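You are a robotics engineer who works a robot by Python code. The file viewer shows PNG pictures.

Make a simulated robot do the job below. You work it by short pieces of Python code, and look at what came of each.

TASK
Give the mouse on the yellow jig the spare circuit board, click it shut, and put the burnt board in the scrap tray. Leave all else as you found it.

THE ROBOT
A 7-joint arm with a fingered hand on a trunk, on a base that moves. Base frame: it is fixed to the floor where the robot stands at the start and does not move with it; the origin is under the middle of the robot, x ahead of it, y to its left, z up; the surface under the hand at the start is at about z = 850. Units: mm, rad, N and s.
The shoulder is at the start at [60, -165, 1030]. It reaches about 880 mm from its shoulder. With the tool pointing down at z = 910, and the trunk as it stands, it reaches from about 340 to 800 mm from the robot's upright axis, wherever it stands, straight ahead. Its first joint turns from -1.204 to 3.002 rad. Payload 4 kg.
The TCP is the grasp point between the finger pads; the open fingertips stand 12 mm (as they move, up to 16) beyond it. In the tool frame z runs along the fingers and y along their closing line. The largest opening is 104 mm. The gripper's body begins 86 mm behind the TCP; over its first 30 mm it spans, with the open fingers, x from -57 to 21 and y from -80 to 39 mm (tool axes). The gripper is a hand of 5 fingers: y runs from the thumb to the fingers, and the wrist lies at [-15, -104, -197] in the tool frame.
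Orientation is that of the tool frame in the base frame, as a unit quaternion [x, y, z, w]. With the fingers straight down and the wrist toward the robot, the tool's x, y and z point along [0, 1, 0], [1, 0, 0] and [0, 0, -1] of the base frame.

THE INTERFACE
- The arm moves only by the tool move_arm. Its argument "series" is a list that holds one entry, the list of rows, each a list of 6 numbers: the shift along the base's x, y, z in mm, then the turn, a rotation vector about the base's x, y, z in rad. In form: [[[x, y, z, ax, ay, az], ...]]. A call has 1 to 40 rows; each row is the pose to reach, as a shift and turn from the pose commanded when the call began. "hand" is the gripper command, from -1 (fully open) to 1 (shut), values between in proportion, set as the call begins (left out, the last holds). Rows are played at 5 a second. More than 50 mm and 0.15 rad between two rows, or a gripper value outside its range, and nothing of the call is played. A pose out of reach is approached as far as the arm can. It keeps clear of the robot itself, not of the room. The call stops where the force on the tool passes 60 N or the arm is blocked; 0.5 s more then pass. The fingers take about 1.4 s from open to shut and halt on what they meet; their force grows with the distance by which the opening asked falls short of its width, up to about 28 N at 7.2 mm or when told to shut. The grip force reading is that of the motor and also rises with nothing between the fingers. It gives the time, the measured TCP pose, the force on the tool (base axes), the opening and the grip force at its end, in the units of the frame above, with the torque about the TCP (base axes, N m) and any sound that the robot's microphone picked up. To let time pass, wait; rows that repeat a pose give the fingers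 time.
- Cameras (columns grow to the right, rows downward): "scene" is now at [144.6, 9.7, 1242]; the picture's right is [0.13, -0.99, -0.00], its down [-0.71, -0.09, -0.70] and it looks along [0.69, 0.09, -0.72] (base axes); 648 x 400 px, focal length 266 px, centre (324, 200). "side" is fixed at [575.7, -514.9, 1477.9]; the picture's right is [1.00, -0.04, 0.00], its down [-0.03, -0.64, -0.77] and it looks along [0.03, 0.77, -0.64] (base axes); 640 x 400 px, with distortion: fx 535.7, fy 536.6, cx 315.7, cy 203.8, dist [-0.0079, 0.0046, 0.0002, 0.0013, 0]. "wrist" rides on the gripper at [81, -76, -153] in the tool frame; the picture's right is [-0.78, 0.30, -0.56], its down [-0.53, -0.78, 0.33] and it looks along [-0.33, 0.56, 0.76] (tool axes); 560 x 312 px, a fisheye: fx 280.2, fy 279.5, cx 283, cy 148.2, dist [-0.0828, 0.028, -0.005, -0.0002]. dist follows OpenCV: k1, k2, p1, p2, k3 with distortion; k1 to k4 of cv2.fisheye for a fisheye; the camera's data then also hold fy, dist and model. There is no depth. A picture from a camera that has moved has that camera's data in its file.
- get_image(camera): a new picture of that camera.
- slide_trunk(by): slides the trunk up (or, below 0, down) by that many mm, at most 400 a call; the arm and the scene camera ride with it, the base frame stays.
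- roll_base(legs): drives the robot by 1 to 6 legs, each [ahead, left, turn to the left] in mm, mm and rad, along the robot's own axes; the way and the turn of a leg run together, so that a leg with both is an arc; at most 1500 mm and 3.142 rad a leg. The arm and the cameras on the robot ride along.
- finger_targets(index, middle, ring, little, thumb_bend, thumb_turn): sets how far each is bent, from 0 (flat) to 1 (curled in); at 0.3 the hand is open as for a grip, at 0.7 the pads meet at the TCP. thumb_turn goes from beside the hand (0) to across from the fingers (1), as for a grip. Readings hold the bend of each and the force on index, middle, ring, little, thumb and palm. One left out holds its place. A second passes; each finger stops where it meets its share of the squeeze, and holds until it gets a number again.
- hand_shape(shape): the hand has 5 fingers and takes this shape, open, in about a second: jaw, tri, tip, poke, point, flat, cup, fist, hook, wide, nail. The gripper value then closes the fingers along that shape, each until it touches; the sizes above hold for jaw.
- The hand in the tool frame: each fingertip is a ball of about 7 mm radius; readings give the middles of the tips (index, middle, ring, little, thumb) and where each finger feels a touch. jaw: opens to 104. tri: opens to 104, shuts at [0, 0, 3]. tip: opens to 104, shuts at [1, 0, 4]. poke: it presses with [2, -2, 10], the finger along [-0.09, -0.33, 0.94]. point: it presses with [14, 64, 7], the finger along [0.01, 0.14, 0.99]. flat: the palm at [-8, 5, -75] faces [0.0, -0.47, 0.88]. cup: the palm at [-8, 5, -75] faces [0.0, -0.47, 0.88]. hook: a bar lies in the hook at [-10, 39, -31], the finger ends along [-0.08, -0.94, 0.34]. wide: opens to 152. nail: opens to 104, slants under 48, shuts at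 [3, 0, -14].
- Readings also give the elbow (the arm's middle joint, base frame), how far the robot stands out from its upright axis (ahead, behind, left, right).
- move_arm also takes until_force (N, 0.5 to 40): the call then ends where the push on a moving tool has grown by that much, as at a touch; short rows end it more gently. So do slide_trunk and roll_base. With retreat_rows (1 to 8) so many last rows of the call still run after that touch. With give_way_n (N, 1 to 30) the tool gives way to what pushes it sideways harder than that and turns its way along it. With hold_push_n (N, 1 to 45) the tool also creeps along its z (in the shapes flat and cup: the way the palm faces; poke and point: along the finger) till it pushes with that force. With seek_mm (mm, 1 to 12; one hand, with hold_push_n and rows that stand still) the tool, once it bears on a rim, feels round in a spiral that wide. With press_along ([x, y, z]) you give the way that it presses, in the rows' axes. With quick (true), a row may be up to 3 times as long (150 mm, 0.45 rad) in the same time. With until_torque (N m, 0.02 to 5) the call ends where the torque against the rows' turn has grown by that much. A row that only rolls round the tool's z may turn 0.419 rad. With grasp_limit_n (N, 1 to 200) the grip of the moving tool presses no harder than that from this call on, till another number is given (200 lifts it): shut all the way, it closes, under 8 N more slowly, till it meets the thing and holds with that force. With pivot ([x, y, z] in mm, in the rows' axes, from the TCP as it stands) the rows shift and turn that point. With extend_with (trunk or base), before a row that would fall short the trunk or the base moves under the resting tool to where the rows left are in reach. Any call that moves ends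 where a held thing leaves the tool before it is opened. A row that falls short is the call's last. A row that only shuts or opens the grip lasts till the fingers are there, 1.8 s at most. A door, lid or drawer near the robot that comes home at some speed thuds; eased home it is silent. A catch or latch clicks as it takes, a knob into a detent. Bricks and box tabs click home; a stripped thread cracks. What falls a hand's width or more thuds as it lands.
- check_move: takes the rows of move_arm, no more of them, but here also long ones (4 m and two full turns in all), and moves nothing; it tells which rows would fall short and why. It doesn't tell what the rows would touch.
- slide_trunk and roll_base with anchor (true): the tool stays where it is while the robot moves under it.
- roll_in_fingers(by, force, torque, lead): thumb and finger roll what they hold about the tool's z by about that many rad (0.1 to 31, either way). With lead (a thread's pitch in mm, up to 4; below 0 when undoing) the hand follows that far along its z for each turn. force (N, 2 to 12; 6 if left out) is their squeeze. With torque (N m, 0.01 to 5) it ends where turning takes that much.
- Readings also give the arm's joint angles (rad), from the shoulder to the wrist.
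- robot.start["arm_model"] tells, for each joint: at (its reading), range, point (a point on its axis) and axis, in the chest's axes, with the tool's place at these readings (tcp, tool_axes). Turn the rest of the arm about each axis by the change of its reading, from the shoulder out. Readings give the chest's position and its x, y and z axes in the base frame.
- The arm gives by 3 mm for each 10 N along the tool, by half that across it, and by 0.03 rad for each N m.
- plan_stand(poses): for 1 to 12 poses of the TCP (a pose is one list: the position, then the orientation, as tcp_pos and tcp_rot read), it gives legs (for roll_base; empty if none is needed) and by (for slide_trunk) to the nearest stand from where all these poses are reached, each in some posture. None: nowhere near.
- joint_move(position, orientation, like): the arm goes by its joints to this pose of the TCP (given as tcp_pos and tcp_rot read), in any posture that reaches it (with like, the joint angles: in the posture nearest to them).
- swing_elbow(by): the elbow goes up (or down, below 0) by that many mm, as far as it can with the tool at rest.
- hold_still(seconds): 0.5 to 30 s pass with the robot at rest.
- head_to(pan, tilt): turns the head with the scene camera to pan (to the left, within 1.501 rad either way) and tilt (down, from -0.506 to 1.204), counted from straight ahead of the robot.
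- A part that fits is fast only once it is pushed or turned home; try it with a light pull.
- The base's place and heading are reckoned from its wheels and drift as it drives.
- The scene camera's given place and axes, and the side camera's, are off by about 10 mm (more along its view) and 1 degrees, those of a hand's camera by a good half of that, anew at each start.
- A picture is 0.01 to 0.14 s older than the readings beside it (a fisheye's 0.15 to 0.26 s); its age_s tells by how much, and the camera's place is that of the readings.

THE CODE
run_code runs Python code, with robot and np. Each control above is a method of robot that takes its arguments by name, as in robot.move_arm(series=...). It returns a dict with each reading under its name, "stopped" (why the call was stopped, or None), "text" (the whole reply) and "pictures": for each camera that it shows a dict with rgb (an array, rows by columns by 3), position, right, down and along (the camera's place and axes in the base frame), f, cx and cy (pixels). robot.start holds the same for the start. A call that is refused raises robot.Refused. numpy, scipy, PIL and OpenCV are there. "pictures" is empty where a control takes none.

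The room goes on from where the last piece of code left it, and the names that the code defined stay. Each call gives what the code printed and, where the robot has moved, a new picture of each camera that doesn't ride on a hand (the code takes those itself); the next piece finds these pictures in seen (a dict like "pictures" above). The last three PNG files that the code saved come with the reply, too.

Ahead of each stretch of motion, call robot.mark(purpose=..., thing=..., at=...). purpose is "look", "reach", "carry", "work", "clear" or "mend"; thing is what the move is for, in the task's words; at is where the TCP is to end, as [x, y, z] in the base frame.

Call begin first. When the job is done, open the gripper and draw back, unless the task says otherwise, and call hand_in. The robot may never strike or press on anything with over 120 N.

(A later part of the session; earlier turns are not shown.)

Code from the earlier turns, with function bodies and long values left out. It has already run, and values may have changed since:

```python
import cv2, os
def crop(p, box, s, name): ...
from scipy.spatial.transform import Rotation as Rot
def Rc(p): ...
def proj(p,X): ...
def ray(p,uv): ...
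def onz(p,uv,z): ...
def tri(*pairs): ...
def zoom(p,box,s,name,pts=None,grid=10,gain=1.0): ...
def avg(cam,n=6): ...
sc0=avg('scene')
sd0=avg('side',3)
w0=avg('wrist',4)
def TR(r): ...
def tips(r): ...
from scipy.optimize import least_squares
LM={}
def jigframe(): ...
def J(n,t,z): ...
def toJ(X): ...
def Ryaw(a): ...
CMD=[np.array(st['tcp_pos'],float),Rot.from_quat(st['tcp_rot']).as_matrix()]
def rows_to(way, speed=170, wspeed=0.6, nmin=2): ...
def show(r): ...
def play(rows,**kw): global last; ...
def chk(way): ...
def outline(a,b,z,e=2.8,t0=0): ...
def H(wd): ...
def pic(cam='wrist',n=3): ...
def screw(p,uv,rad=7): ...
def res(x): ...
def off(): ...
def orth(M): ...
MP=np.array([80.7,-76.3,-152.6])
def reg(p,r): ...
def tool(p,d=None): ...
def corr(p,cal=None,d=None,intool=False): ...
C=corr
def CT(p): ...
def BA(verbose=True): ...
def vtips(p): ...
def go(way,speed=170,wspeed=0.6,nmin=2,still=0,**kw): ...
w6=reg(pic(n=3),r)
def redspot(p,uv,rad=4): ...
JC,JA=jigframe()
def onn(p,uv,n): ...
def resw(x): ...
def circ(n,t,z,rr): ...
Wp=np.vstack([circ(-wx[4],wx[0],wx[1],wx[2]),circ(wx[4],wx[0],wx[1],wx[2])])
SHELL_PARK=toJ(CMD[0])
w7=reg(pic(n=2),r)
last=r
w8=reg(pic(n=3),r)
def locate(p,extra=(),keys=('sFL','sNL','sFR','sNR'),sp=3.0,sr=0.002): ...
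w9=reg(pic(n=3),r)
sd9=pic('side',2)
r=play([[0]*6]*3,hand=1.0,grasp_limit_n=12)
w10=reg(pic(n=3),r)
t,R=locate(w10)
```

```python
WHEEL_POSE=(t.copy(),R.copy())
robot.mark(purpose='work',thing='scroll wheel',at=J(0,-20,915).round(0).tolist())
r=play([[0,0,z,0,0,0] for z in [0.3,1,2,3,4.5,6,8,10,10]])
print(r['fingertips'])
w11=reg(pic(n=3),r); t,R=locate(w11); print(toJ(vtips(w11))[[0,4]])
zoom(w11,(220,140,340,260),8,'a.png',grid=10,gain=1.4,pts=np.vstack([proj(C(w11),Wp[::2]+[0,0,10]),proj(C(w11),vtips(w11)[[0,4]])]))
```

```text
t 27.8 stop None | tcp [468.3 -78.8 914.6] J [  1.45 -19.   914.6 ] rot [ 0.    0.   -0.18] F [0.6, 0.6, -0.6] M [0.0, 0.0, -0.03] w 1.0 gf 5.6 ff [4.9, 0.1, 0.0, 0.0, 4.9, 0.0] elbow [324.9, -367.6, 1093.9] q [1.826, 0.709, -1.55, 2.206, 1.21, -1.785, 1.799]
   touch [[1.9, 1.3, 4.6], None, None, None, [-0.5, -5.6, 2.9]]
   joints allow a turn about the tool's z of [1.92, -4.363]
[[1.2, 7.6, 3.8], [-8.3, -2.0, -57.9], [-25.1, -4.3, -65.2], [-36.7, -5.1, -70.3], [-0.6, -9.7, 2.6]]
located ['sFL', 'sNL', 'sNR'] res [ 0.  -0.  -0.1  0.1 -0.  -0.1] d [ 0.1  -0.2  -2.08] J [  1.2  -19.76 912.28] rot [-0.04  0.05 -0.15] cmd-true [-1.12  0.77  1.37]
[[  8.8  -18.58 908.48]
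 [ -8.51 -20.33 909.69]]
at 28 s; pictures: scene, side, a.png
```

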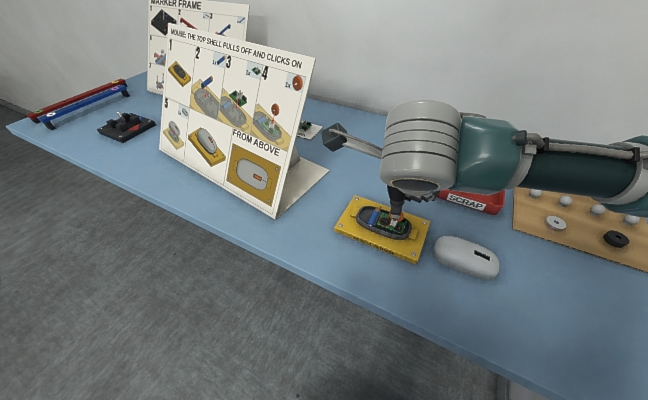

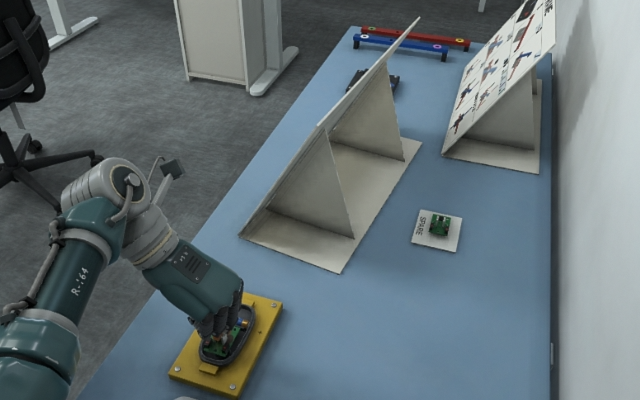

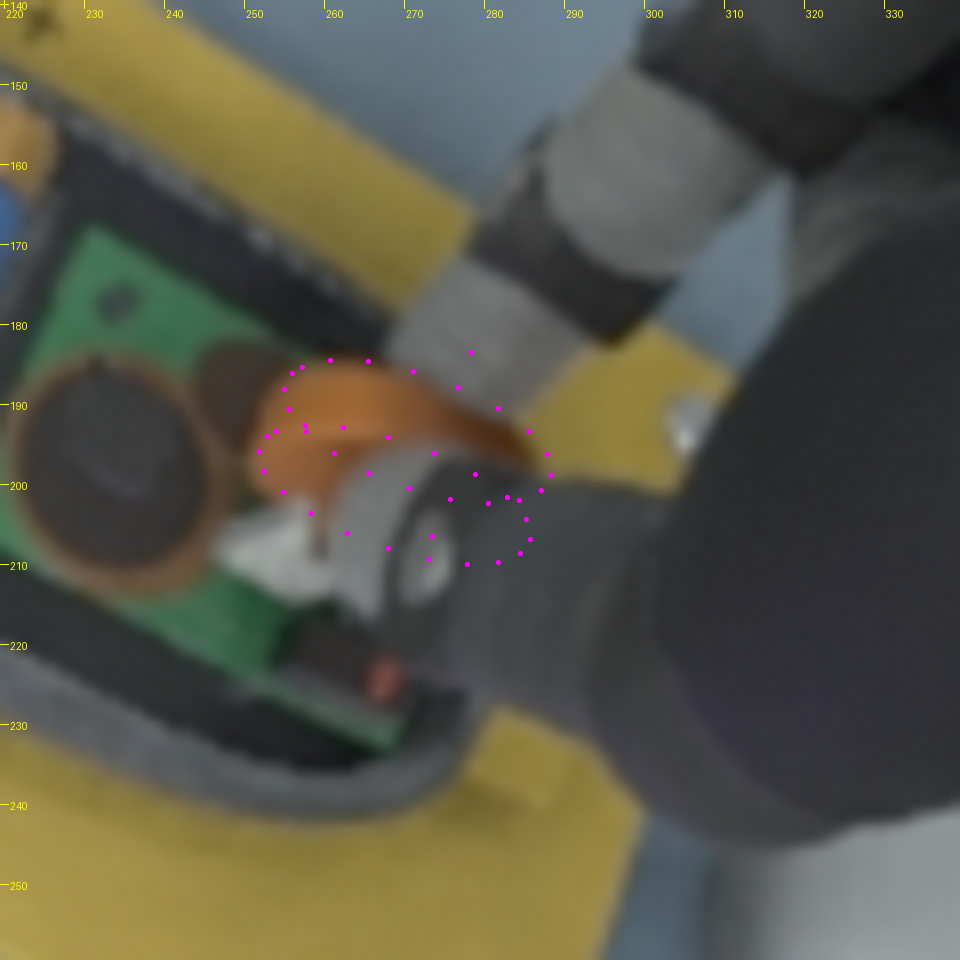

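```python
CMD[0]=WHEEL_POSE[0]+[0,0,10]
robot.mark(purpose='carry',thing='scroll wheel',at=J(90,-10,877).round(0).tolist())
r=go([(J(2,-20,932),None),(J(50,-15,932),None),(J(88,-10,905),None),(J(90,-10,881),None)],speed=110)
r=play([[0,0,-z,0,0,0] for z in np.arange(1,12)*0.7],until_force=2)
print(r['fingertips'])
w12=reg(pic(n=3),r); print(toJ(tool(w12)[0]))
sd12=pic('side',3)
zoom(w12,(220,140,340,260),8,'a.png',grid=10,gain=1.4)
zoom(w12,(0,0,560,312),2,'b.png',grid=20)
```

```text
t 29.9 stop None | tcp [ 555.5 -104.5  879.1] J [ 92.01 -11.08 879.1 ] rot [ 0.09  0.06 -0.09] F [0.3, 0.1, -0.4] M [0.0, 0.0, 0.0] w 2.6 gf 5.4 ff [5.1, 0.0, 0.0, 0.1, 5.1, 0.1] elbow [325.0, -371.4, 1069.8] q [1.723, 0.714, -1.604, 1.953, 1.054, -1.613, 1.592]
   touch [[2.2, 2.6, 4.1], None, None, None, [1.5, -4.4, 2.9]]
   joints allow a turn about the tool's z of [2.094, -4.014]
t 32.9 stop stopped in row 11: the force on the tool changed by as much as was asked; the commanded pose now lies on the row's line, as far along as the tool got | tcp [ 554.6 -103.6  875.5] J [ 90.84 -10.57 875.5 ] rot [ 0.09  0.06 -0.09] F [-0.2, 1.0, 2.2] M [0.01, -0.01, 0.0] w 1.9 gf 6.4 ff [6.0, 0.1, 0.1, 0.0, 6.9, 0.0] elbow [326.9, -371.7, 1072.3] q [1.731, 0.714, -1.625, 1.957, 1.054, -1.6, 1.604]
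   touch [[0.9, 1.5, 3.5], None, None, None, [0.8, -4.8, 3.5]]
   joints allow a turn about the tool's z of [2.094, -4.014]
   stopped in row 11 the force on the tool changed by as much as was asked; the commanded pose now lies on the row's line, as far along as the tool got
[[0.1, 7.7, 3.3], [-9.5, -1.7, -59.3], [-25.1, -4.3, -65.2], [-37.1, -4.5, -69.8], [-0.6, -9.7, 2.6]]
[ 90.67  -9.99 875.47]
at 33 s; pictures: scene, side, a.png, b.png
```

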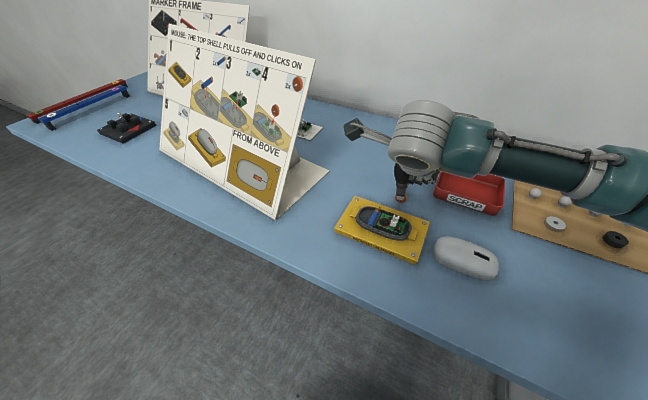

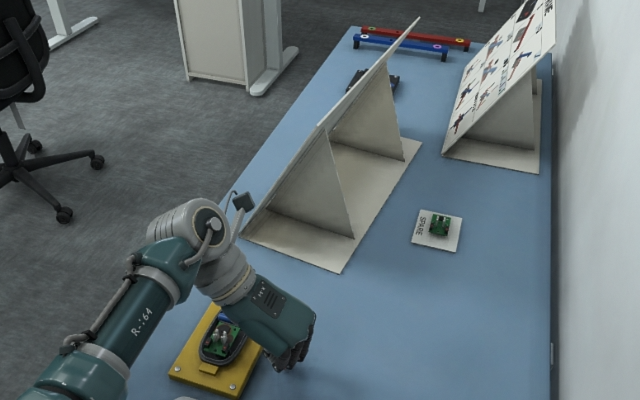

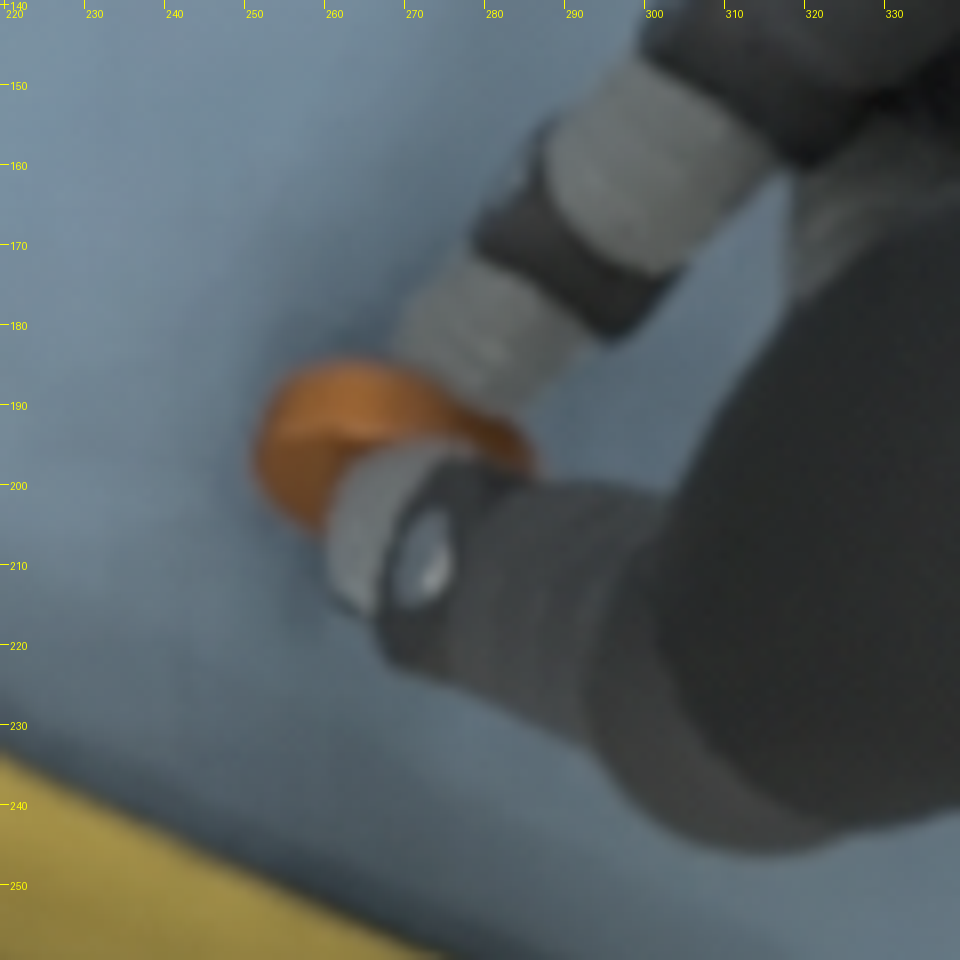

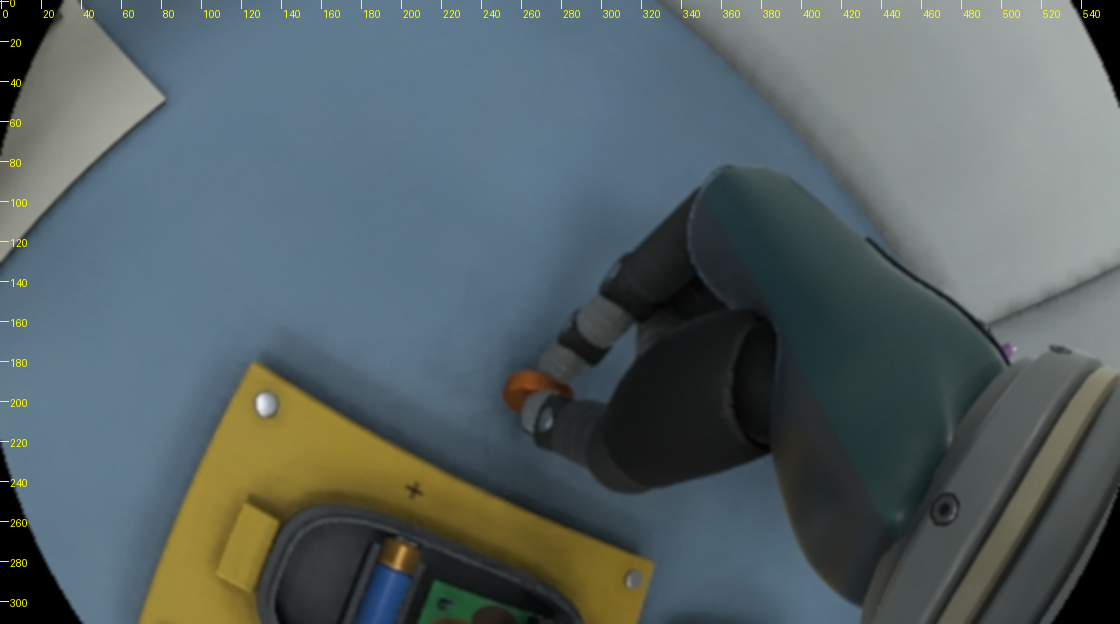

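```python
t,R=locate(w12); CMD[0]=t.copy(); CMD[1]=Ryaw(JA)
WHEEL_PARK=(t.copy(),R.copy())
robot.mark(purpose='clear',thing='scroll wheel',at=J(90,-10,915).round(0).tolist())
r=play([[0]*6]*3,hand=H(27))
print(r['fingertips'])
w13=reg(pic(n=3),r); locate(w13)
zoom(w13,(220,140,340,260),8,'a.png',grid=10,gain=1.4,pts=proj(C(w13),vtips(w13)[[0,4]]))
sd13=pic('side',3); sc13=pic('scene',3)
zoom(sd13,(190,295,265,375),12,'b.png',grid=5,gain=1.3)
zoom(sc13,(345,175,425,250),12,'c.png',grid=5,gain=1.3)
```

```text
located ['sFL', 'sFR'] res [ 0.  0. -0. -0.] d [-0.08  0.65 -0.71] J [ 90.36  -9.41 874.77] rot [ 0.01  0.05 -0.17] cmd-true [ 0.03 -1.26  0.73]
t 34.8 stop None | tcp [ 554.8 -103.7  875.1] J [ 91.07 -10.59 875.1 ] rot [ 0.    0.   -0.18] F [0.9, -0.8, 1.0] M [0.01, 0.02, 0.0] w 26.6 gf 0.0 ff [0.0, 0.0, 0.1, 0.0, 0.1, 0.0] elbow [325.2, -373.0, 1070.8] q [1.73, 0.714, -1.625, 1.957, 1.054, -1.6, 1.606]
   mean force [0.07, -0.09, 0.36]
   joints allow a turn about the tool's z of [2.094, -4.014]
[[0.2, 21.1, 4.6], [-8.2, -3.8, -48.5], [-24.9, -6.5, -56.1], [-36.1, -7.7, -62.1], [-0.6, -22.6, 2.6]]
located ['sFL', 'sFR'] res [-0.  0.  0. -0.] d [-0.36  0.72 -0.44] J [ 90.28  -9.56 874.65] rot [-0.04  0.02 -0.21] cmd-true [0.13 0.12 0.12]
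at 35 s; pictures: scene, side, a.png, b.png, c.png
```

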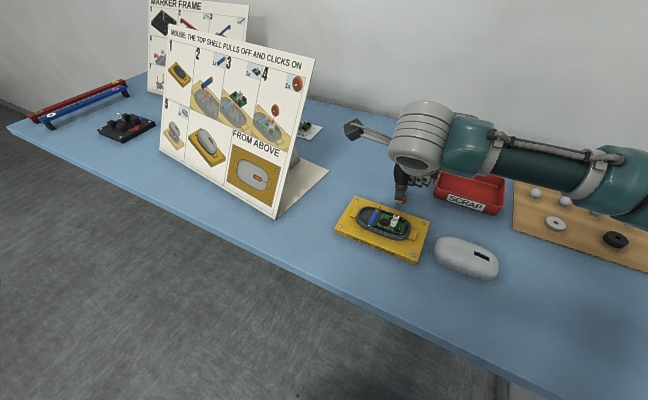

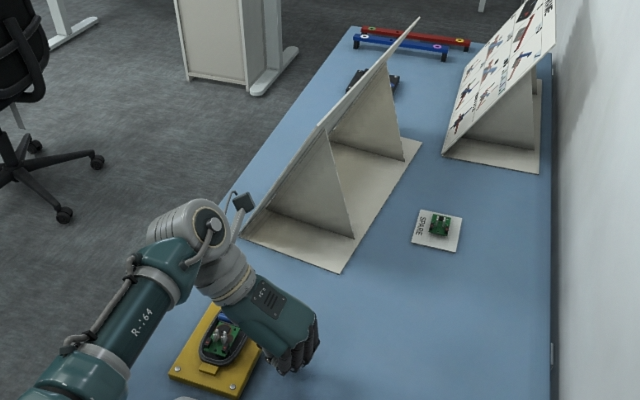

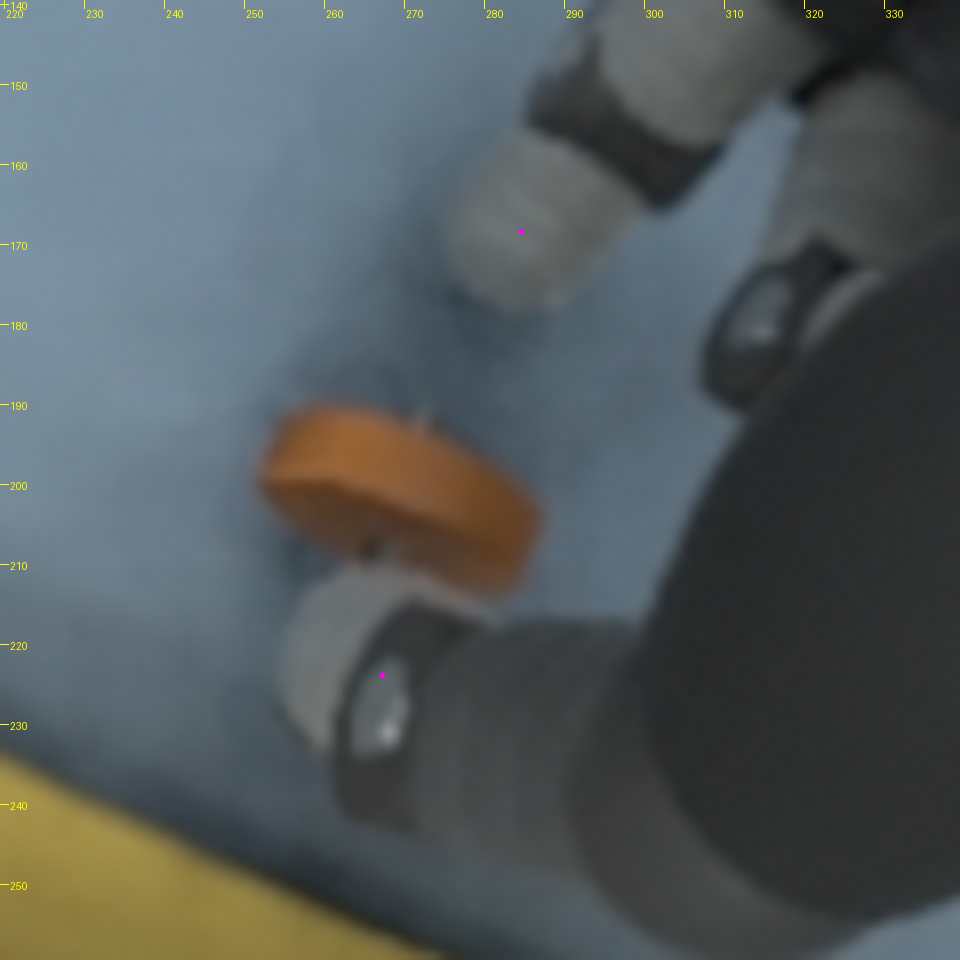

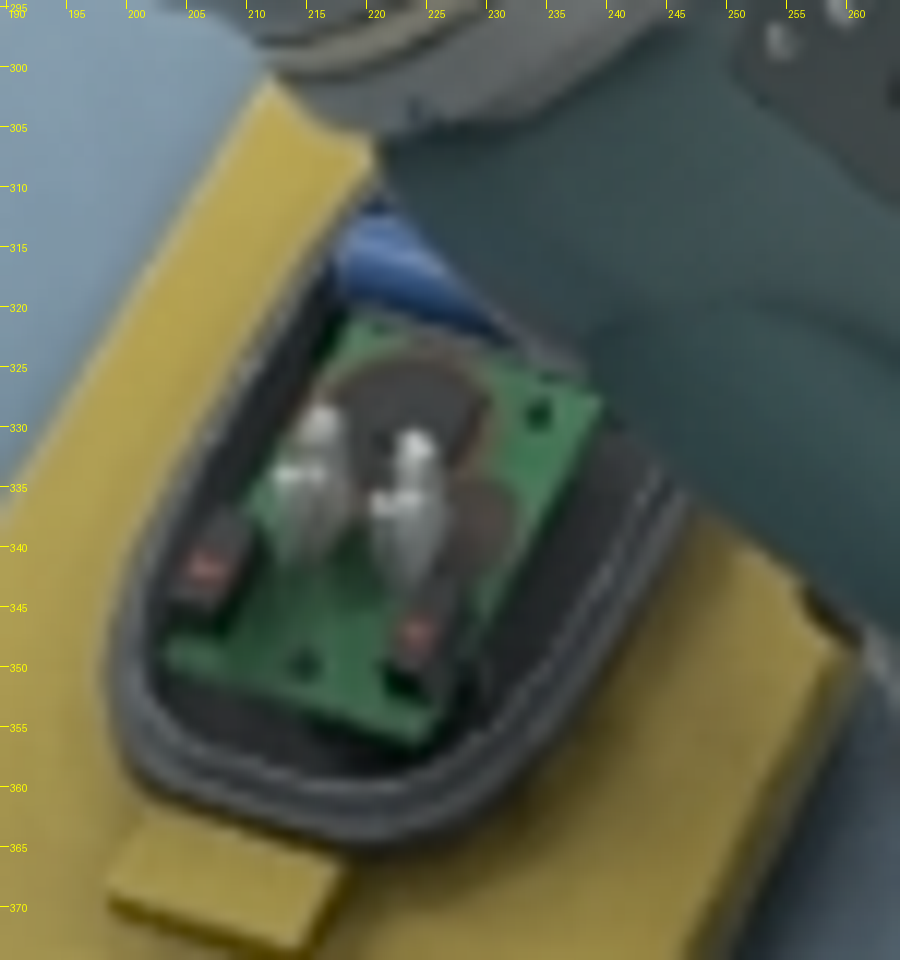

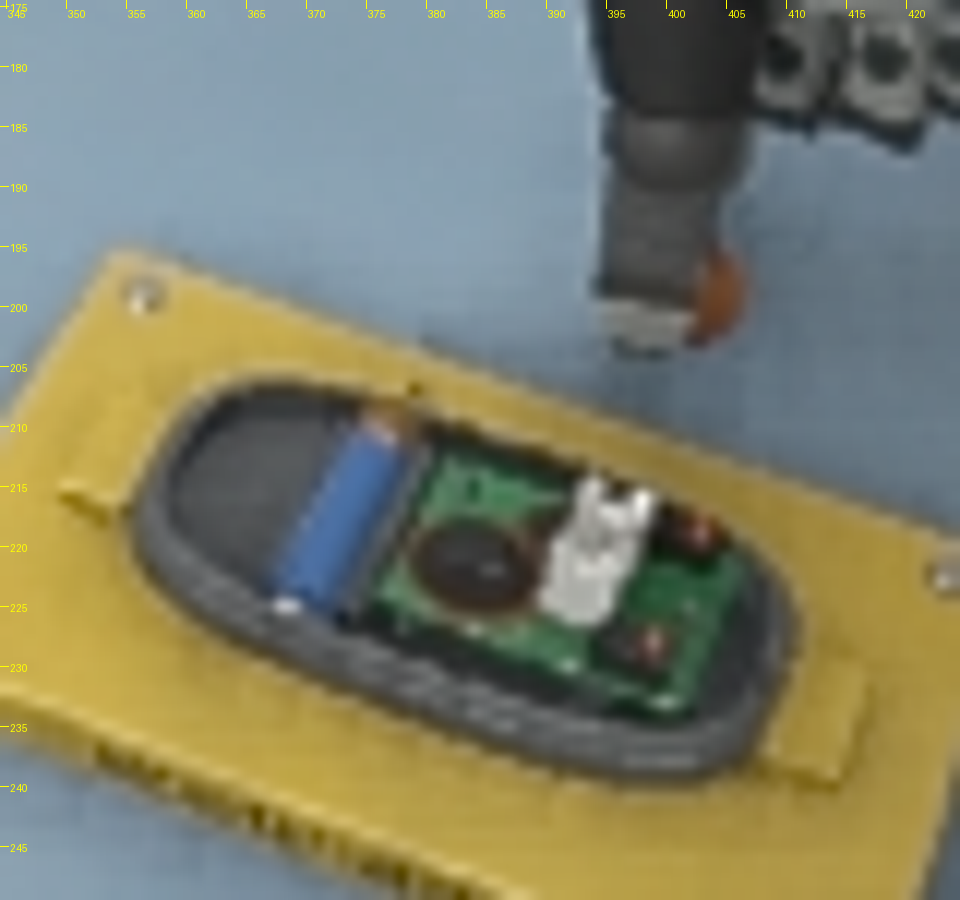

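```python
w14=reg(pic(n=3),last); locate(w14)
print(np.abs(w14['rgb'].astype(int)-w13['rgb']).mean())
def wheelpts(c,tilt,yaw,rr=12.3,h=3.3,N=60):
    a=np.linspace(0,2*np.pi,N); Rw=Rot.from_euler('z',JA+yaw).as_matrix()@Rot.from_euler('y',tilt).as_matrix()
    return [c+np.stack([np.full(N,s*h),rr*np.cos(a),rr*np.sin(a)],1)@Rw.T for s in(-1,1)],Rw
def orange_edge(p,box):
    a=cv2.resize(p['rgb'][box[1]:box[3],box[0]:box[2]],None,fx=6,fy=6,interpolation=cv2.INTER_CUBIC).astype(float)
    m=((a[...,0]-a[...,2])/(a[...,0]+a[...,2]+1)>0.25)&(a[...,1]<0.72*a[...,0])
    cs,_=cv2.findContours(m.astype(np.uint8),cv2.RETR_EXTERNAL,cv2.CHAIN_APPROX_NONE); c=max(cs,key=len)[:,0].astype(float)
    return (c+0.5)/6-0.5+box[:2]
from scipy.spatial import ConvexHull
def sdist(P,E):
    eq=ConvexHull(P).equations; return (E@eq[:,:2].T+eq[:,2]).max(1)
E=orange_edge(w14,(240,180,300,222))[::6]
ZT=849.5
def fw(x):
    c=J(x[0],x[1],ZT+12.3*np.cos(x[2])+3.3*abs(np.sin(x[2])))
    P,_=wheelpts(c,x[2],x[3]); return sdist(proj(C(w14),np.vstack(P)),E)
s=least_squares(fw,[88,-10,-0.1,0],loss='soft_l1',f_scale=.3); print(s.x[:2],np.degrees(s.x[2:]),np.abs(s.fun).mean())
x=s.x; P,_=wheelpts(J(x[0],x[1],ZT+12.3*np.cos(x[2])+3.3*abs(np.sin(x[2]))),x[2],x[3])
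zoom(w14,(240,170,310,240),14,'a.png',grid=10,gain=1.5,pts=proj(C(w14),np.vstack(P)))
print(toJ(vtips(w14))[[0,4]])
```

```text
located ['sFL', 'sFR'] res [-0.  0.  0. -0.] d [-0.35  0.72 -0.44] J [ 90.29  -9.56 874.64] rot [-0.04  0.02 -0.21] cmd-true [0.12 0.12 0.12]
3.9585870726495727
[ 86.55 -10.49] [-11.59   3.24] 0.7070678383357027
[[111.39  -9.44 870.05]
 [ 67.69 -10.08 872.04]]
at 35 s; pictures: a.png
```

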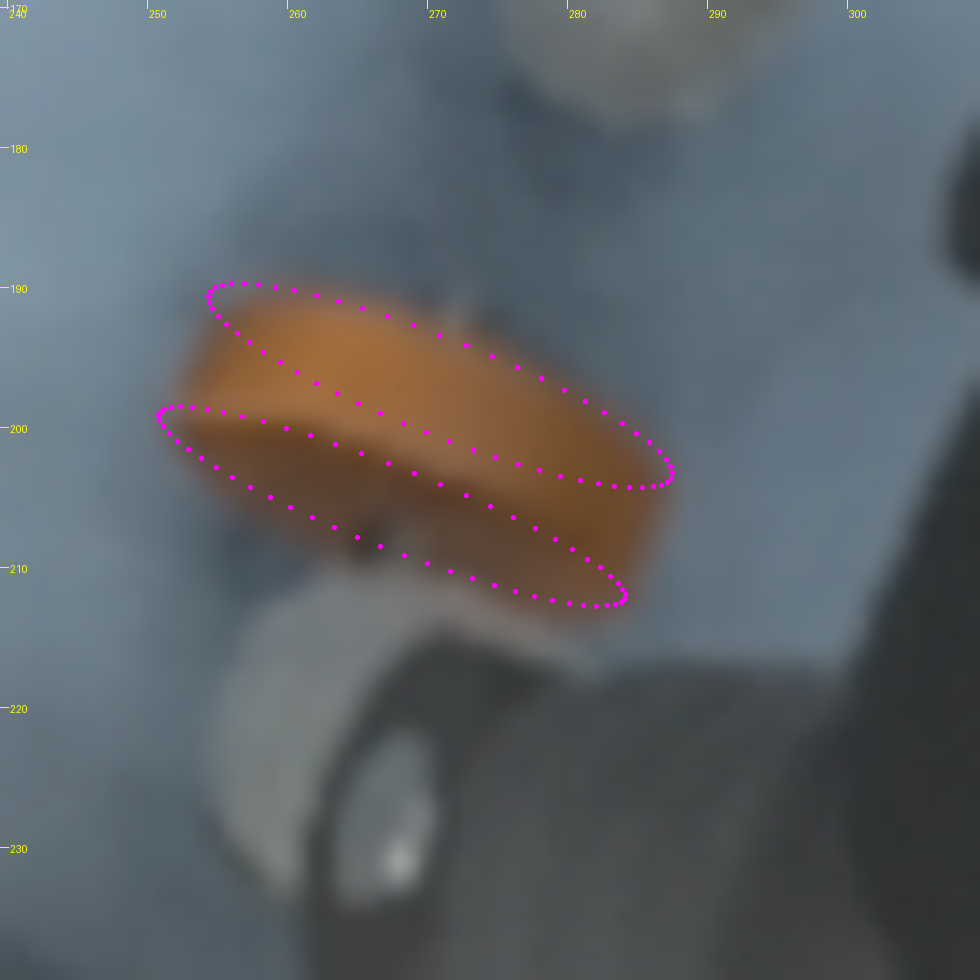

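```python
r=robot.hold_still(seconds=0.6); last=r; show(r)
w15=reg(pic(n=3),last); locate(w15)
E=orange_edge(w15,(240,175,300,225))[::6]
def fw(x):
    c=J(x[0],x[1],ZT+12.3*np.cos(x[2])+3.3*abs(np.sin(x[2])))
    P,_=wheelpts(c,x[2],x[3]); return sdist(proj(C(w15),np.vstack(P)),E)
s=least_squares(fw,[88,-10,-0.1,0],loss='soft_l1',f_scale=.3); print(s.x[:2],np.degrees(s.x[2:]),np.abs(s.fun).mean())
x=s.x; P,_=wheelpts(J(x[0],x[1],ZT+12.3*np.cos(x[2])+3.3*abs(np.sin(x[2]))),x[2],x[3])
zoom(w15,(240,170,310,240),14,'a.png',grid=10,gain=1.5,pts=proj(C(w15),np.vstack(P)))
```

```text
t 35.4 stop None | tcp [ 554.8 -103.7  875.1] J [ 91.07 -10.59 875.1 ] rot [ 0.    0.   -0.18] F [0.0, 0.4, -0.2] M [0.04, 0.03, -0.02] w 26.6 gf 0.1 ff [0.1, 0.0, 0.0, 0.1, 0.1, 0.1] elbow [327.0, -371.4, 1071.5] q [1.73, 0.714, -1.625, 1.957, 1.054, -1.6, 1.606]
   mean force [-0.01, -0.19, -0.27]
located ['sFL', 'sFR'] res [-0.  0.  0. -0.] d [-0.35  0.74 -0.38] J [ 90.29  -9.54 874.7 ] rot [-0.04  0.02 -0.21] cmd-true [0.11 0.1  0.07]
[ 86.57 -10.61] [-11.64   3.37] 0.7096156973384109
at 35 s; pictures: scene, side, a.png
```

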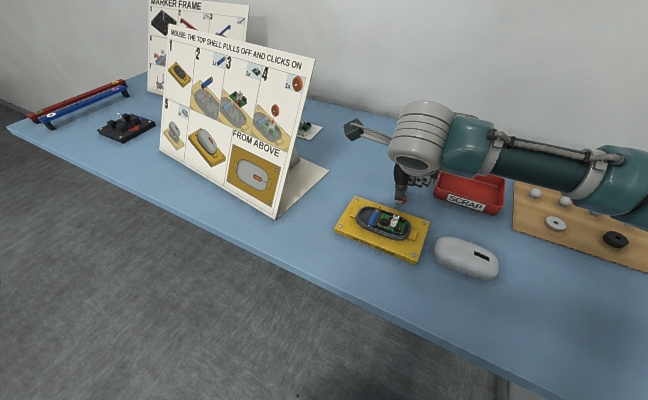

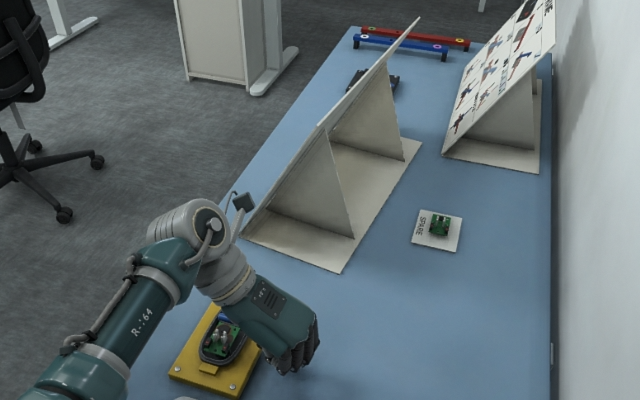

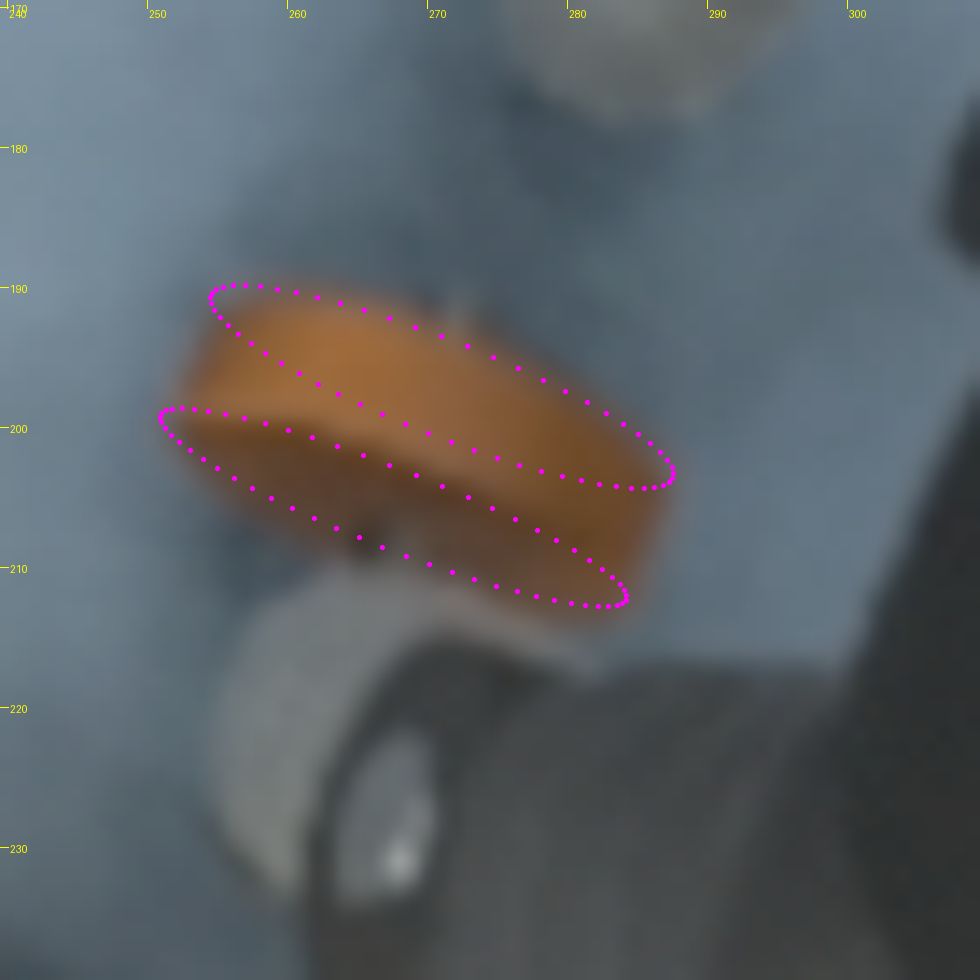

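```python
w15b=reg(pic(n=10),last); w15b['d']=w15['d']
zoom(w15b,(245,180,300,230),20,'a.png',grid=5,gain=1.8)
sc15=pic('scene',8)
zoom(sc15,(385,185,415,212),30,'b.png',grid=5,gain=1.3)
zoom(w9,(245,175,300,225),20,'c.png',grid=5,gain=1.8)
for X in [J(75,-10,871),J(80,-10,874),J(85,-10,874),J(87,-10,874),J(87,-10,850),J(87,-10,862),J(80,-10,862),J(94,-10,862)]: print(toJ(X),proj(C(w15),X),proj(C(sc15),X))
```

```text
[ 75. -10. 871.] [[269.93 214.2 ]] [[399.23 198.72]]
[ 80. -10. 874.] [[274.71 206.81]] [[400.22 196.17]]
[ 85. -10. 874.] [[277.03 200.17]] [[400.92 194.66]]
[ 87. -10. 874.] [[277.94 197.55]] [[401.2  194.06]]
[ 87. -10. 850.] [[260.15 203.71]] [[399.   202.02]]
[ 87. -10. 862.] [[268.59 200.81]] [[400.08 198.1 ]]
[ 80. -10. 862.] [[265.39 209.6 ]] [[399.11 200.21]]
[ 94. -10. 862.] [[271.7  192.23]] [[401.04 196.02]]
at 35 s; pictures: a.png, b.png, c.png
```

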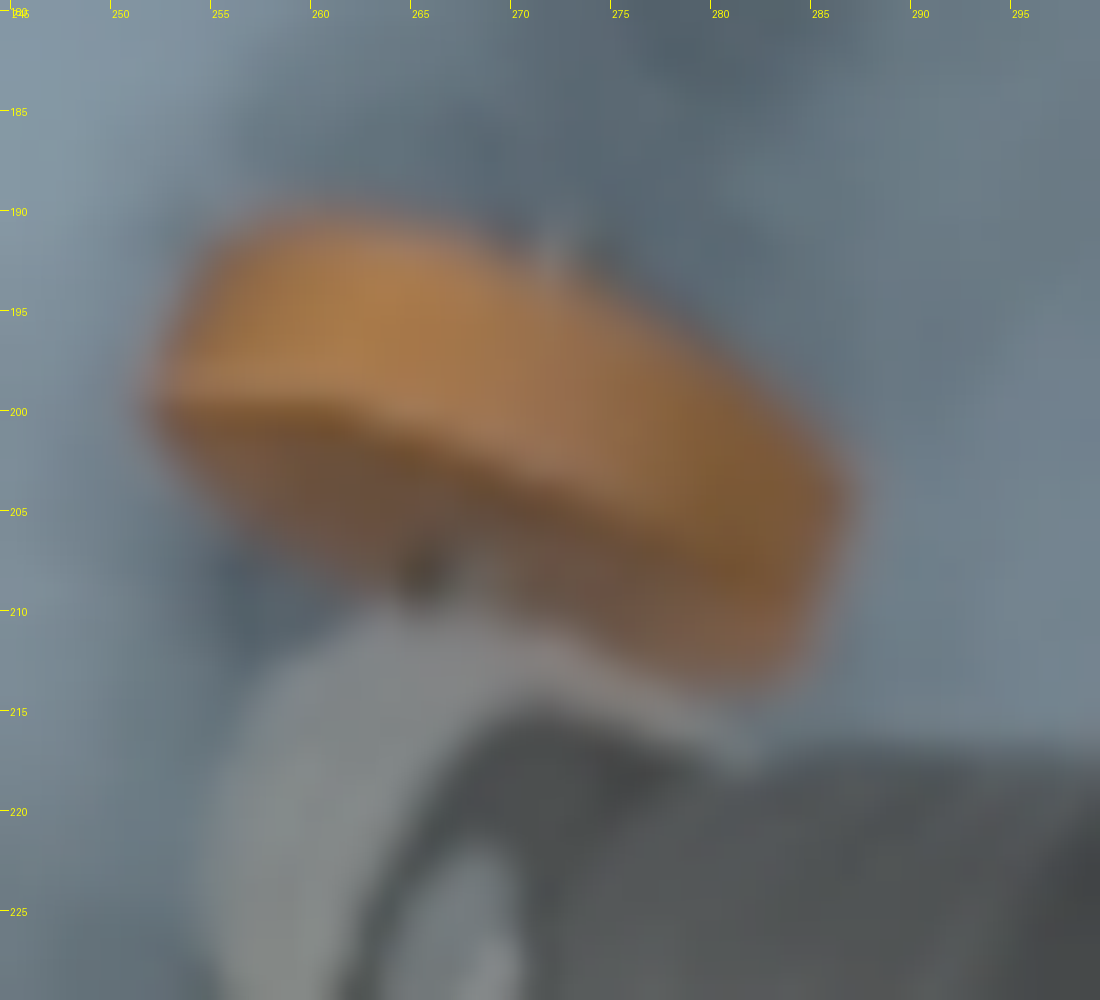

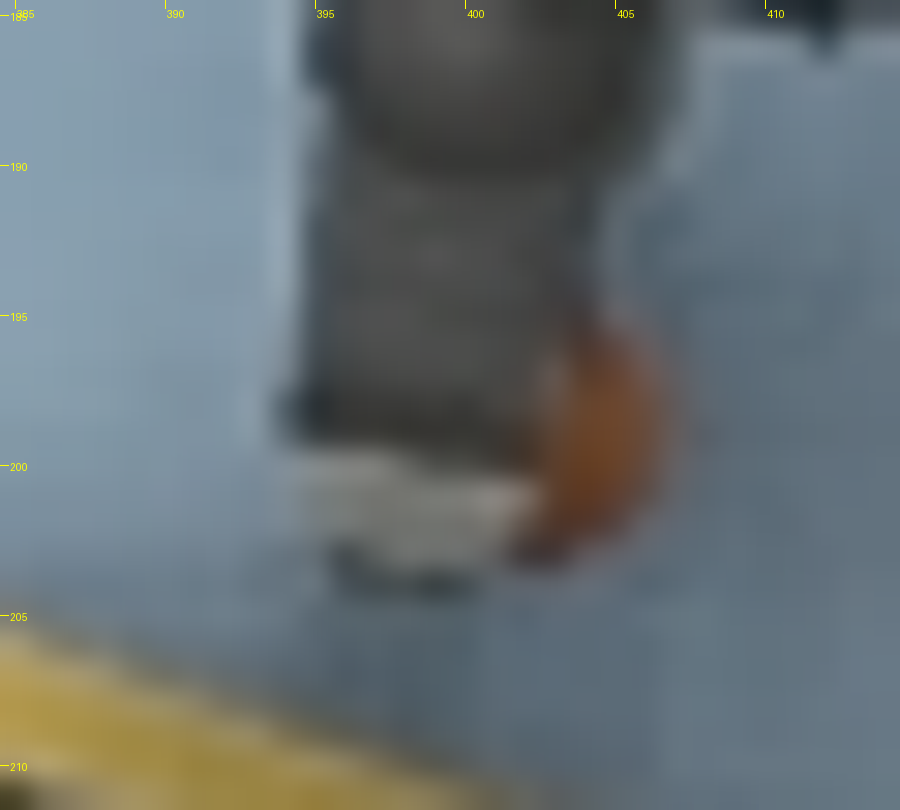

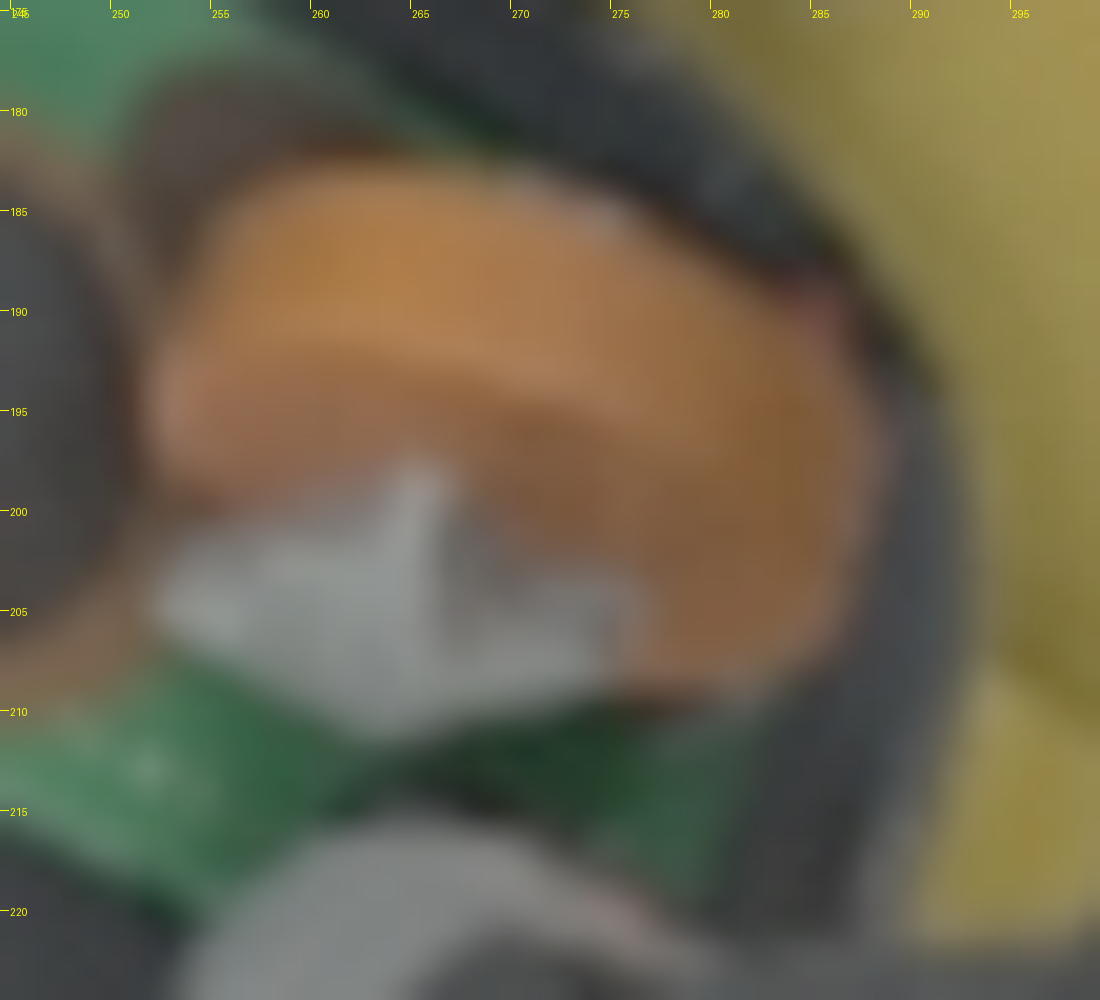

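```python
def Rlean(phi,yaw=0,roll=0):
    # lean the wrist toward -t (the mouse's nose) by phi about the pinch axis
    nv=np.array([np.cos(JA+yaw),np.sin(JA+yaw),0]); tv=np.array([-nv[1],nv[0],0])
    return Rot.from_rotvec(tv*roll).as_matrix()@Rot.from_rotvec(nv*phi).as_matrix()@Ryaw(JA+yaw)
print(toJ(J(0,0,900)+Rlean(np.radians(30))@[-15,-104,-197]))
cTR=tri((C(sc0),(315.5,59.7)),(C(w0),(143.5,19.7)))[0]; cTL=tri((C(sc0),(169.5,24.5)),(C(sd0),(419,17)))[0]; cBR=LM['standN']
print(toJ(cTR),toJ(cTL),toJ(cBR))
ribtop=tri((C(sd13),(326,131)),(C(w0),(91.5,93)))
print('rib',ribtop)
g=np.linspace(0,1,60)
CARD=np.array([cBR+(cTR-cBR)*a+(cTL-cTR)*b for a in g for b in g])
ev=(cTL-cTR)/np.linalg.norm(cTL-cTR); rb=LM['rib']; o_=(rb-cBR)@ev
A_=cBR+ev*o_; B_=A_+(cTR-cBR)*0.78
RIB=np.array([A_+(B_-A_)*a+(rb-A_)*b for a in g[::2] for b in g[::2] if a+b<=1])
OBS=np.vstack([CARD,RIB])
def segd(a,b):
    v=b-a; u=np.clip((OBS-a)@v/(v@v+1e-9),0,1); return np.linalg.norm(OBS-a-np.outer(u,v),axis=1).min()
def elbow(S,W,ez):
    L1,L2=340.6,320.6; d=np.linalg.norm(W-S)
    if d>L1+L2: return None
    u=(W-S)/d; a=(L1**2-L2**2+d*d)/(2*d); h=np.sqrt(L1**2-a*a); c=S+u*a
    rgt=np.cross(u,[0,0,1]); rgt/=np.linalg.norm(rgt); up=np.cross(rgt,u)
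    return c+h*(rgt*np.cos(ez)+up*np.sin(ez))
def clear(t,R,S,sw=0):
    W=t+R@[-15,-104,-197]; E=elbow(S,W,sw)
    if E is None: return 'far %.0f'%np.linalg.norm(W-S)
    cam=t+R@MP; palm=t+R@[-15,-20,-90]
    return dict(d=round(np.linalg.norm(W-S)),fore=round(segd(E,W)-48),wrist=round(segd(W,W)-66),cam=round(segd(cam,t+R@[30,-85,-170])-30),hand=round(segd(W,palm)-50),upper=round(segd(S,E)-60))
for base in [(0,0),(20,105),(50,80),(70,0),(60,50)]:
    S=np.array([60+base[0],-165+base[1],1028.])
    for ph in(20,30,35,40):
        R=Rlean(np.radians(ph))
        print(base,ph,[clear(J(244,323.5,z),R,S,sw) for z,sw in((877,0),(877,0.7),(910,0))])
```

```text
[-104.   -111.49 1063.11]
[  71.3   176.97 1113.45] [ 128.29  591.47 1113.39] [-79.54 196.75 855.06]
rib (array([ 602.91,   90.28, 1087.73]), [array([-10.2,   6.3]), array([ 15.7, -38.9])])
(0, 0) 20 ['far 692', 'far 692', 'far 694']
(0, 0) 30 ['far 670', 'far 670', 'far 672']
(0, 0) 35 [{'d': 661, 'fore': 17, 'wrist': 33, 'cam': 71, 'hand': 49, 'upper': 173}, {'d': 661, 'fore': 16, 'wrist': 33, 'cam': 71, 'hand': 49, 'upper': 173}, 'far 662']
(0, 0) 40 [{'d': 652, 'fore': 38, 'wrist': 40, 'cam': 72, 'hand': 56, 'upper': 200}, {'d': 652, 'fore': 32, 'wrist': 40, 'cam': 72, 'hand': 56, 'upper': 197}, {'d': 653, 'fore': 24, 'wrist': 23, 'cam': 58, 'hand': 39, 'upper': 201}]
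(20, 105) 20 [{'d': 637, 'fore': -6, 'wrist': 14, 'cam': 65, 'hand': 30, 'upper': 151}, {'d': 637, 'fore': -20, 'wrist': 14, 'cam': 65, 'hand': 30, 'upper': 153}, {'d': 640, 'fore': -20, 'wrist': -2, 'cam': 48, 'hand': 14, 'upper': 151}]
(20, 105) 30 [{'d': 619, 'fore': 20, 'wrist': 26, 'cam': 68, 'hand': 42, 'upper': 185}, {'d': 619, 'fore': 5, 'wrist': 26, 'cam': 68, 'hand': 42, 'upper': 179}, {'d': 621, 'fore': 6, 'wrist': 9, 'cam': 52, 'hand': 25, 'upper': 185}]
(20, 105) 35 [{'d': 611, 'fore': 32, 'wrist': 33, 'cam': 71, 'hand': 49, 'upper': 200}, {'d': 611, 'fore': 18, 'wrist': 33, 'cam': 71, 'hand': 49, 'upper': 190}, {'d': 612, 'fore': 18, 'wrist': 16, 'cam': 55, 'hand': 32, 'upper': 200}]
(20, 105) 40 [{'d': 604, 'fore': 44, 'wrist': 40, 'cam': 72, 'hand': 56, 'upper': 214}, {'d': 604, 'fore': 30, 'wrist': 40, 'cam': 72, 'hand': 56, 'upper': 199}, {'d': 605, 'fore': 29, 'wrist': 23, 'cam': 58, 'hand': 39, 'upper': 214}]
(50, 80) 20 [{'d': 616, 'fore': 8, 'wrist': 14, 'cam': 65, 'hand': 30, 'upper': 167}, {'d': 616, 'fore': -11, 'wrist': 14, 'cam': 65, 'hand': 30, 'upper': 161}, {'d': 619, 'fore': -7, 'wrist': -2, 'cam': 48, 'hand': 14, 'upper': 166}]
(50, 80) 30 [{'d': 597, 'fore': 29, 'wrist': 26, 'cam': 68, 'hand': 42, 'upper': 201}, {'d': 597, 'fore': 13, 'wrist': 26, 'cam': 68, 'hand': 42, 'upper': 186}, {'d': 598, 'fore': 14, 'wrist': 9, 'cam': 52, 'hand': 25, 'upper': 200}]
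(50, 80) 35 [{'d': 588, 'fore': 40, 'wrist': 33, 'cam': 71, 'hand': 49, 'upper': 216}, {'d': 588, 'fore': 24, 'wrist': 33, 'cam': 71, 'hand': 49, 'upper': 197}, {'d': 589, 'fore': 24, 'wrist': 16, 'cam': 55, 'hand': 32, 'upper': 215}]
(50, 80) 40 [{'d': 581, 'fore': 50, 'wrist': 40, 'cam': 72, 'hand': 56, 'upper': 230}, {'d': 581, 'fore': 36, 'wrist': 40, 'cam': 72, 'hand': 56, 'upper': 206}, {'d': 581, 'fore': 35, 'wrist': 23, 'cam': 58, 'hand': 39, 'upper': 229}]
(70, 0) 20 [{'d': 628, 'fore': 14, 'wrist': 14, 'cam': 65, 'hand': 30, 'upper': 175}, {'d': 628, 'fore': -2, 'wrist': 14, 'cam': 65, 'hand': 30, 'upper': 167}, {'d': 631, 'fore': -1, 'wrist': -2, 'cam': 48, 'hand': 14, 'upper': 172}]
(70, 0) 30 [{'d': 606, 'fore': 35, 'wrist': 26, 'cam': 68, 'hand': 42, 'upper': 212}, {'d': 606, 'fore': 20, 'wrist': 26, 'cam': 68, 'hand': 42, 'upper': 194}, {'d': 608, 'fore': 20, 'wrist': 9, 'cam': 52, 'hand': 25, 'upper': 210}]
(70, 0) 35 [{'d': 596, 'fore': 44, 'wrist': 33, 'cam': 71, 'hand': 49, 'upper': 228}, {'d': 596, 'fore': 32, 'wrist': 33, 'cam': 71, 'hand': 49, 'upper': 205}, {'d': 597, 'fore': 29, 'wrist': 16, 'cam': 55, 'hand': 32, 'upper': 226}]
(70, 0) 40 [{'d': 587, 'fore': 54, 'wrist': 40, 'cam': 72, 'hand': 56, 'upper': 243}, {'d': 587, 'fore': 43, 'wrist': 40, 'cam': 72, 'hand': 56, 'upper': 215}, {'d': 588, 'fore': 38, 'wrist': 23, 'cam': 58, 'hand': 39, 'upper': 242}]
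(60, 50) 20 [{'d': 617, 'fore': 12, 'wrist': 14, 'cam': 65, 'hand': 30, 'upper': 172}, {'d': 617, 'fore': -7, 'wrist': 14, 'cam': 65, 'hand': 30, 'upper': 164}, {'d': 620, 'fore': -3, 'wrist': -2, 'cam': 48, 'hand': 14, 'upper': 170}]
(60, 50) 30 [{'d': 597, 'fore': 32, 'wrist': 26, 'cam': 68, 'hand': 42, 'upper': 207}, {'d': 597, 'fore': 16, 'wrist': 26, 'cam': 68, 'hand': 42, 'upper': 189}, {'d': 598, 'fore': 17, 'wrist': 9, 'cam': 52, 'hand': 25, 'upper': 205}]
(60, 50) 35 [{'d': 587, 'fore': 42, 'wrist': 33, 'cam': 71, 'hand': 49, 'upper': 222}, {'d': 587, 'fore': 28, 'wrist': 33, 'cam': 71, 'hand': 49, 'upper': 200}, {'d': 588, 'fore': 27, 'wrist': 16, 'cam': 55, 'hand': 32, 'upper': 221}]
(60, 50) 40 [{'d': 579, 'fore': 52, 'wrist': 40, 'cam': 72, 'hand': 56, 'upper': 237}, {'d': 579, 'fore': 39, 'wrist': 40, 'cam': 72, 'hand': 56, 'upper': 210}, {'d': 580, 'fore': 36, 'wrist': 23, 'cam': 58, 'hand': 39, 'upper': 235}]
at 35 s; pictures: none, as the robot has not moved
```

```python
RL=Rlean(np.radians(35))
PC=np.array([0.1,-1.1,3.6])
def tcp_for(B,R): return B-R@PC
GB=J(0,-18.5,888.5)
way=[(CMD[0]+[0,0,35],None),(tcp_for(GB+[0,0,30],RL),RL),(tcp_for(GB,RL),RL)]
chk(way)
def pose(t,R): return list(np.round(t,1))+list(Rot.from_matrix(R).as_quat().round(4))
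def chk1(t,R):
    row=np.r_[t-CMD[0],Rot.from_matrix(R@CMD[1].T).as_rotvec()]
    return robot.check_move(series=[[row.round(3).tolist()]])['text'].split('\n')[0]
for base in [(50,80),(40,90),(60,60)]:
    b=np.r_[base,0]
    print(base)
    for nm,t,R in [('spare',tcp_for(J(244,325,874),RL),RL),('mouse',tcp_for(GB,RL),RL),('mouse v',J(0,-20,904),Ryaw(JA)),('shell',J(0,-150,861),Ryaw(JA)),('shell on',J(0,0,880),Ryaw(JA))]:
        print('  ',nm,chk1(t-b,R))
# tray
print('tray rim',[toJ(onz(C(sc0),uv,885)).round(0) for uv in [(436,186.5),(444.5,162),(505,179),(502.5,207)]])
```

```text
every row is in reach
fingertips at the last pose, as now bent (base frame): [[488.0, -87.0, 888.0], [452.0, -111.0, 925.0], [442.0, -128.0, 923.0], [436.0, -139.0, 921.0], [448.0, -72.0, 889.0]]
(50, 80)
   spare every row is in reach
   mouse would fall short: row 1 (row 1: joint 4 at its end (1 is at the shoulder); short by 18.0 mm and 0.07 rad; the last pose is in reach with the trunk moved by -100.0 mm; with extend_with the robot looks for a place from which the rows are in reach)
   mouse v every row is in reach
   shell would fall short: row 1 (row 1: joint 4 at its end (1 is at the shoulder); short by 30.0 mm and 0.0 rad; the last pose is in reach with the trunk moved by -100.0 mm; with extend_with the robot looks for a place from which the rows are in reach)
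   shell on every row is in reach
(40, 90)
   spare every row is in reach
   mouse every row is in reach
   mouse v every row is in reach
   shell every row is in reach
   shell on every row is in reach
(60, 60)
   spare every row is in reach
   mouse would fall short: row 1 (row 1: joint 4 at its end (1 is at the shoulder); short by 29.0 mm and 0.122 rad; the last pose is in reach with the trunk moved by -150.0 mm; with extend_with the robot looks for a place from which the rows are in reach)
   mouse v every row is in reach
   shell would fall short: row 1 (row 1: joint 4 at its end (1 is at the shoulder); short by 52.0 mm and 0.0 rad; the last pose is in reach with the trunk moved by -100.0 mm; with extend_with the robot looks for a place from which the rows are in reach)
   shell on every row is in reach
tray rim [array([131., -68., 885.]), array([224., -68., 885.]), array([ 222., -194.,  885.]), array([ 131., -193.,  885.])]
at 35 s; pictures: scene, side
```

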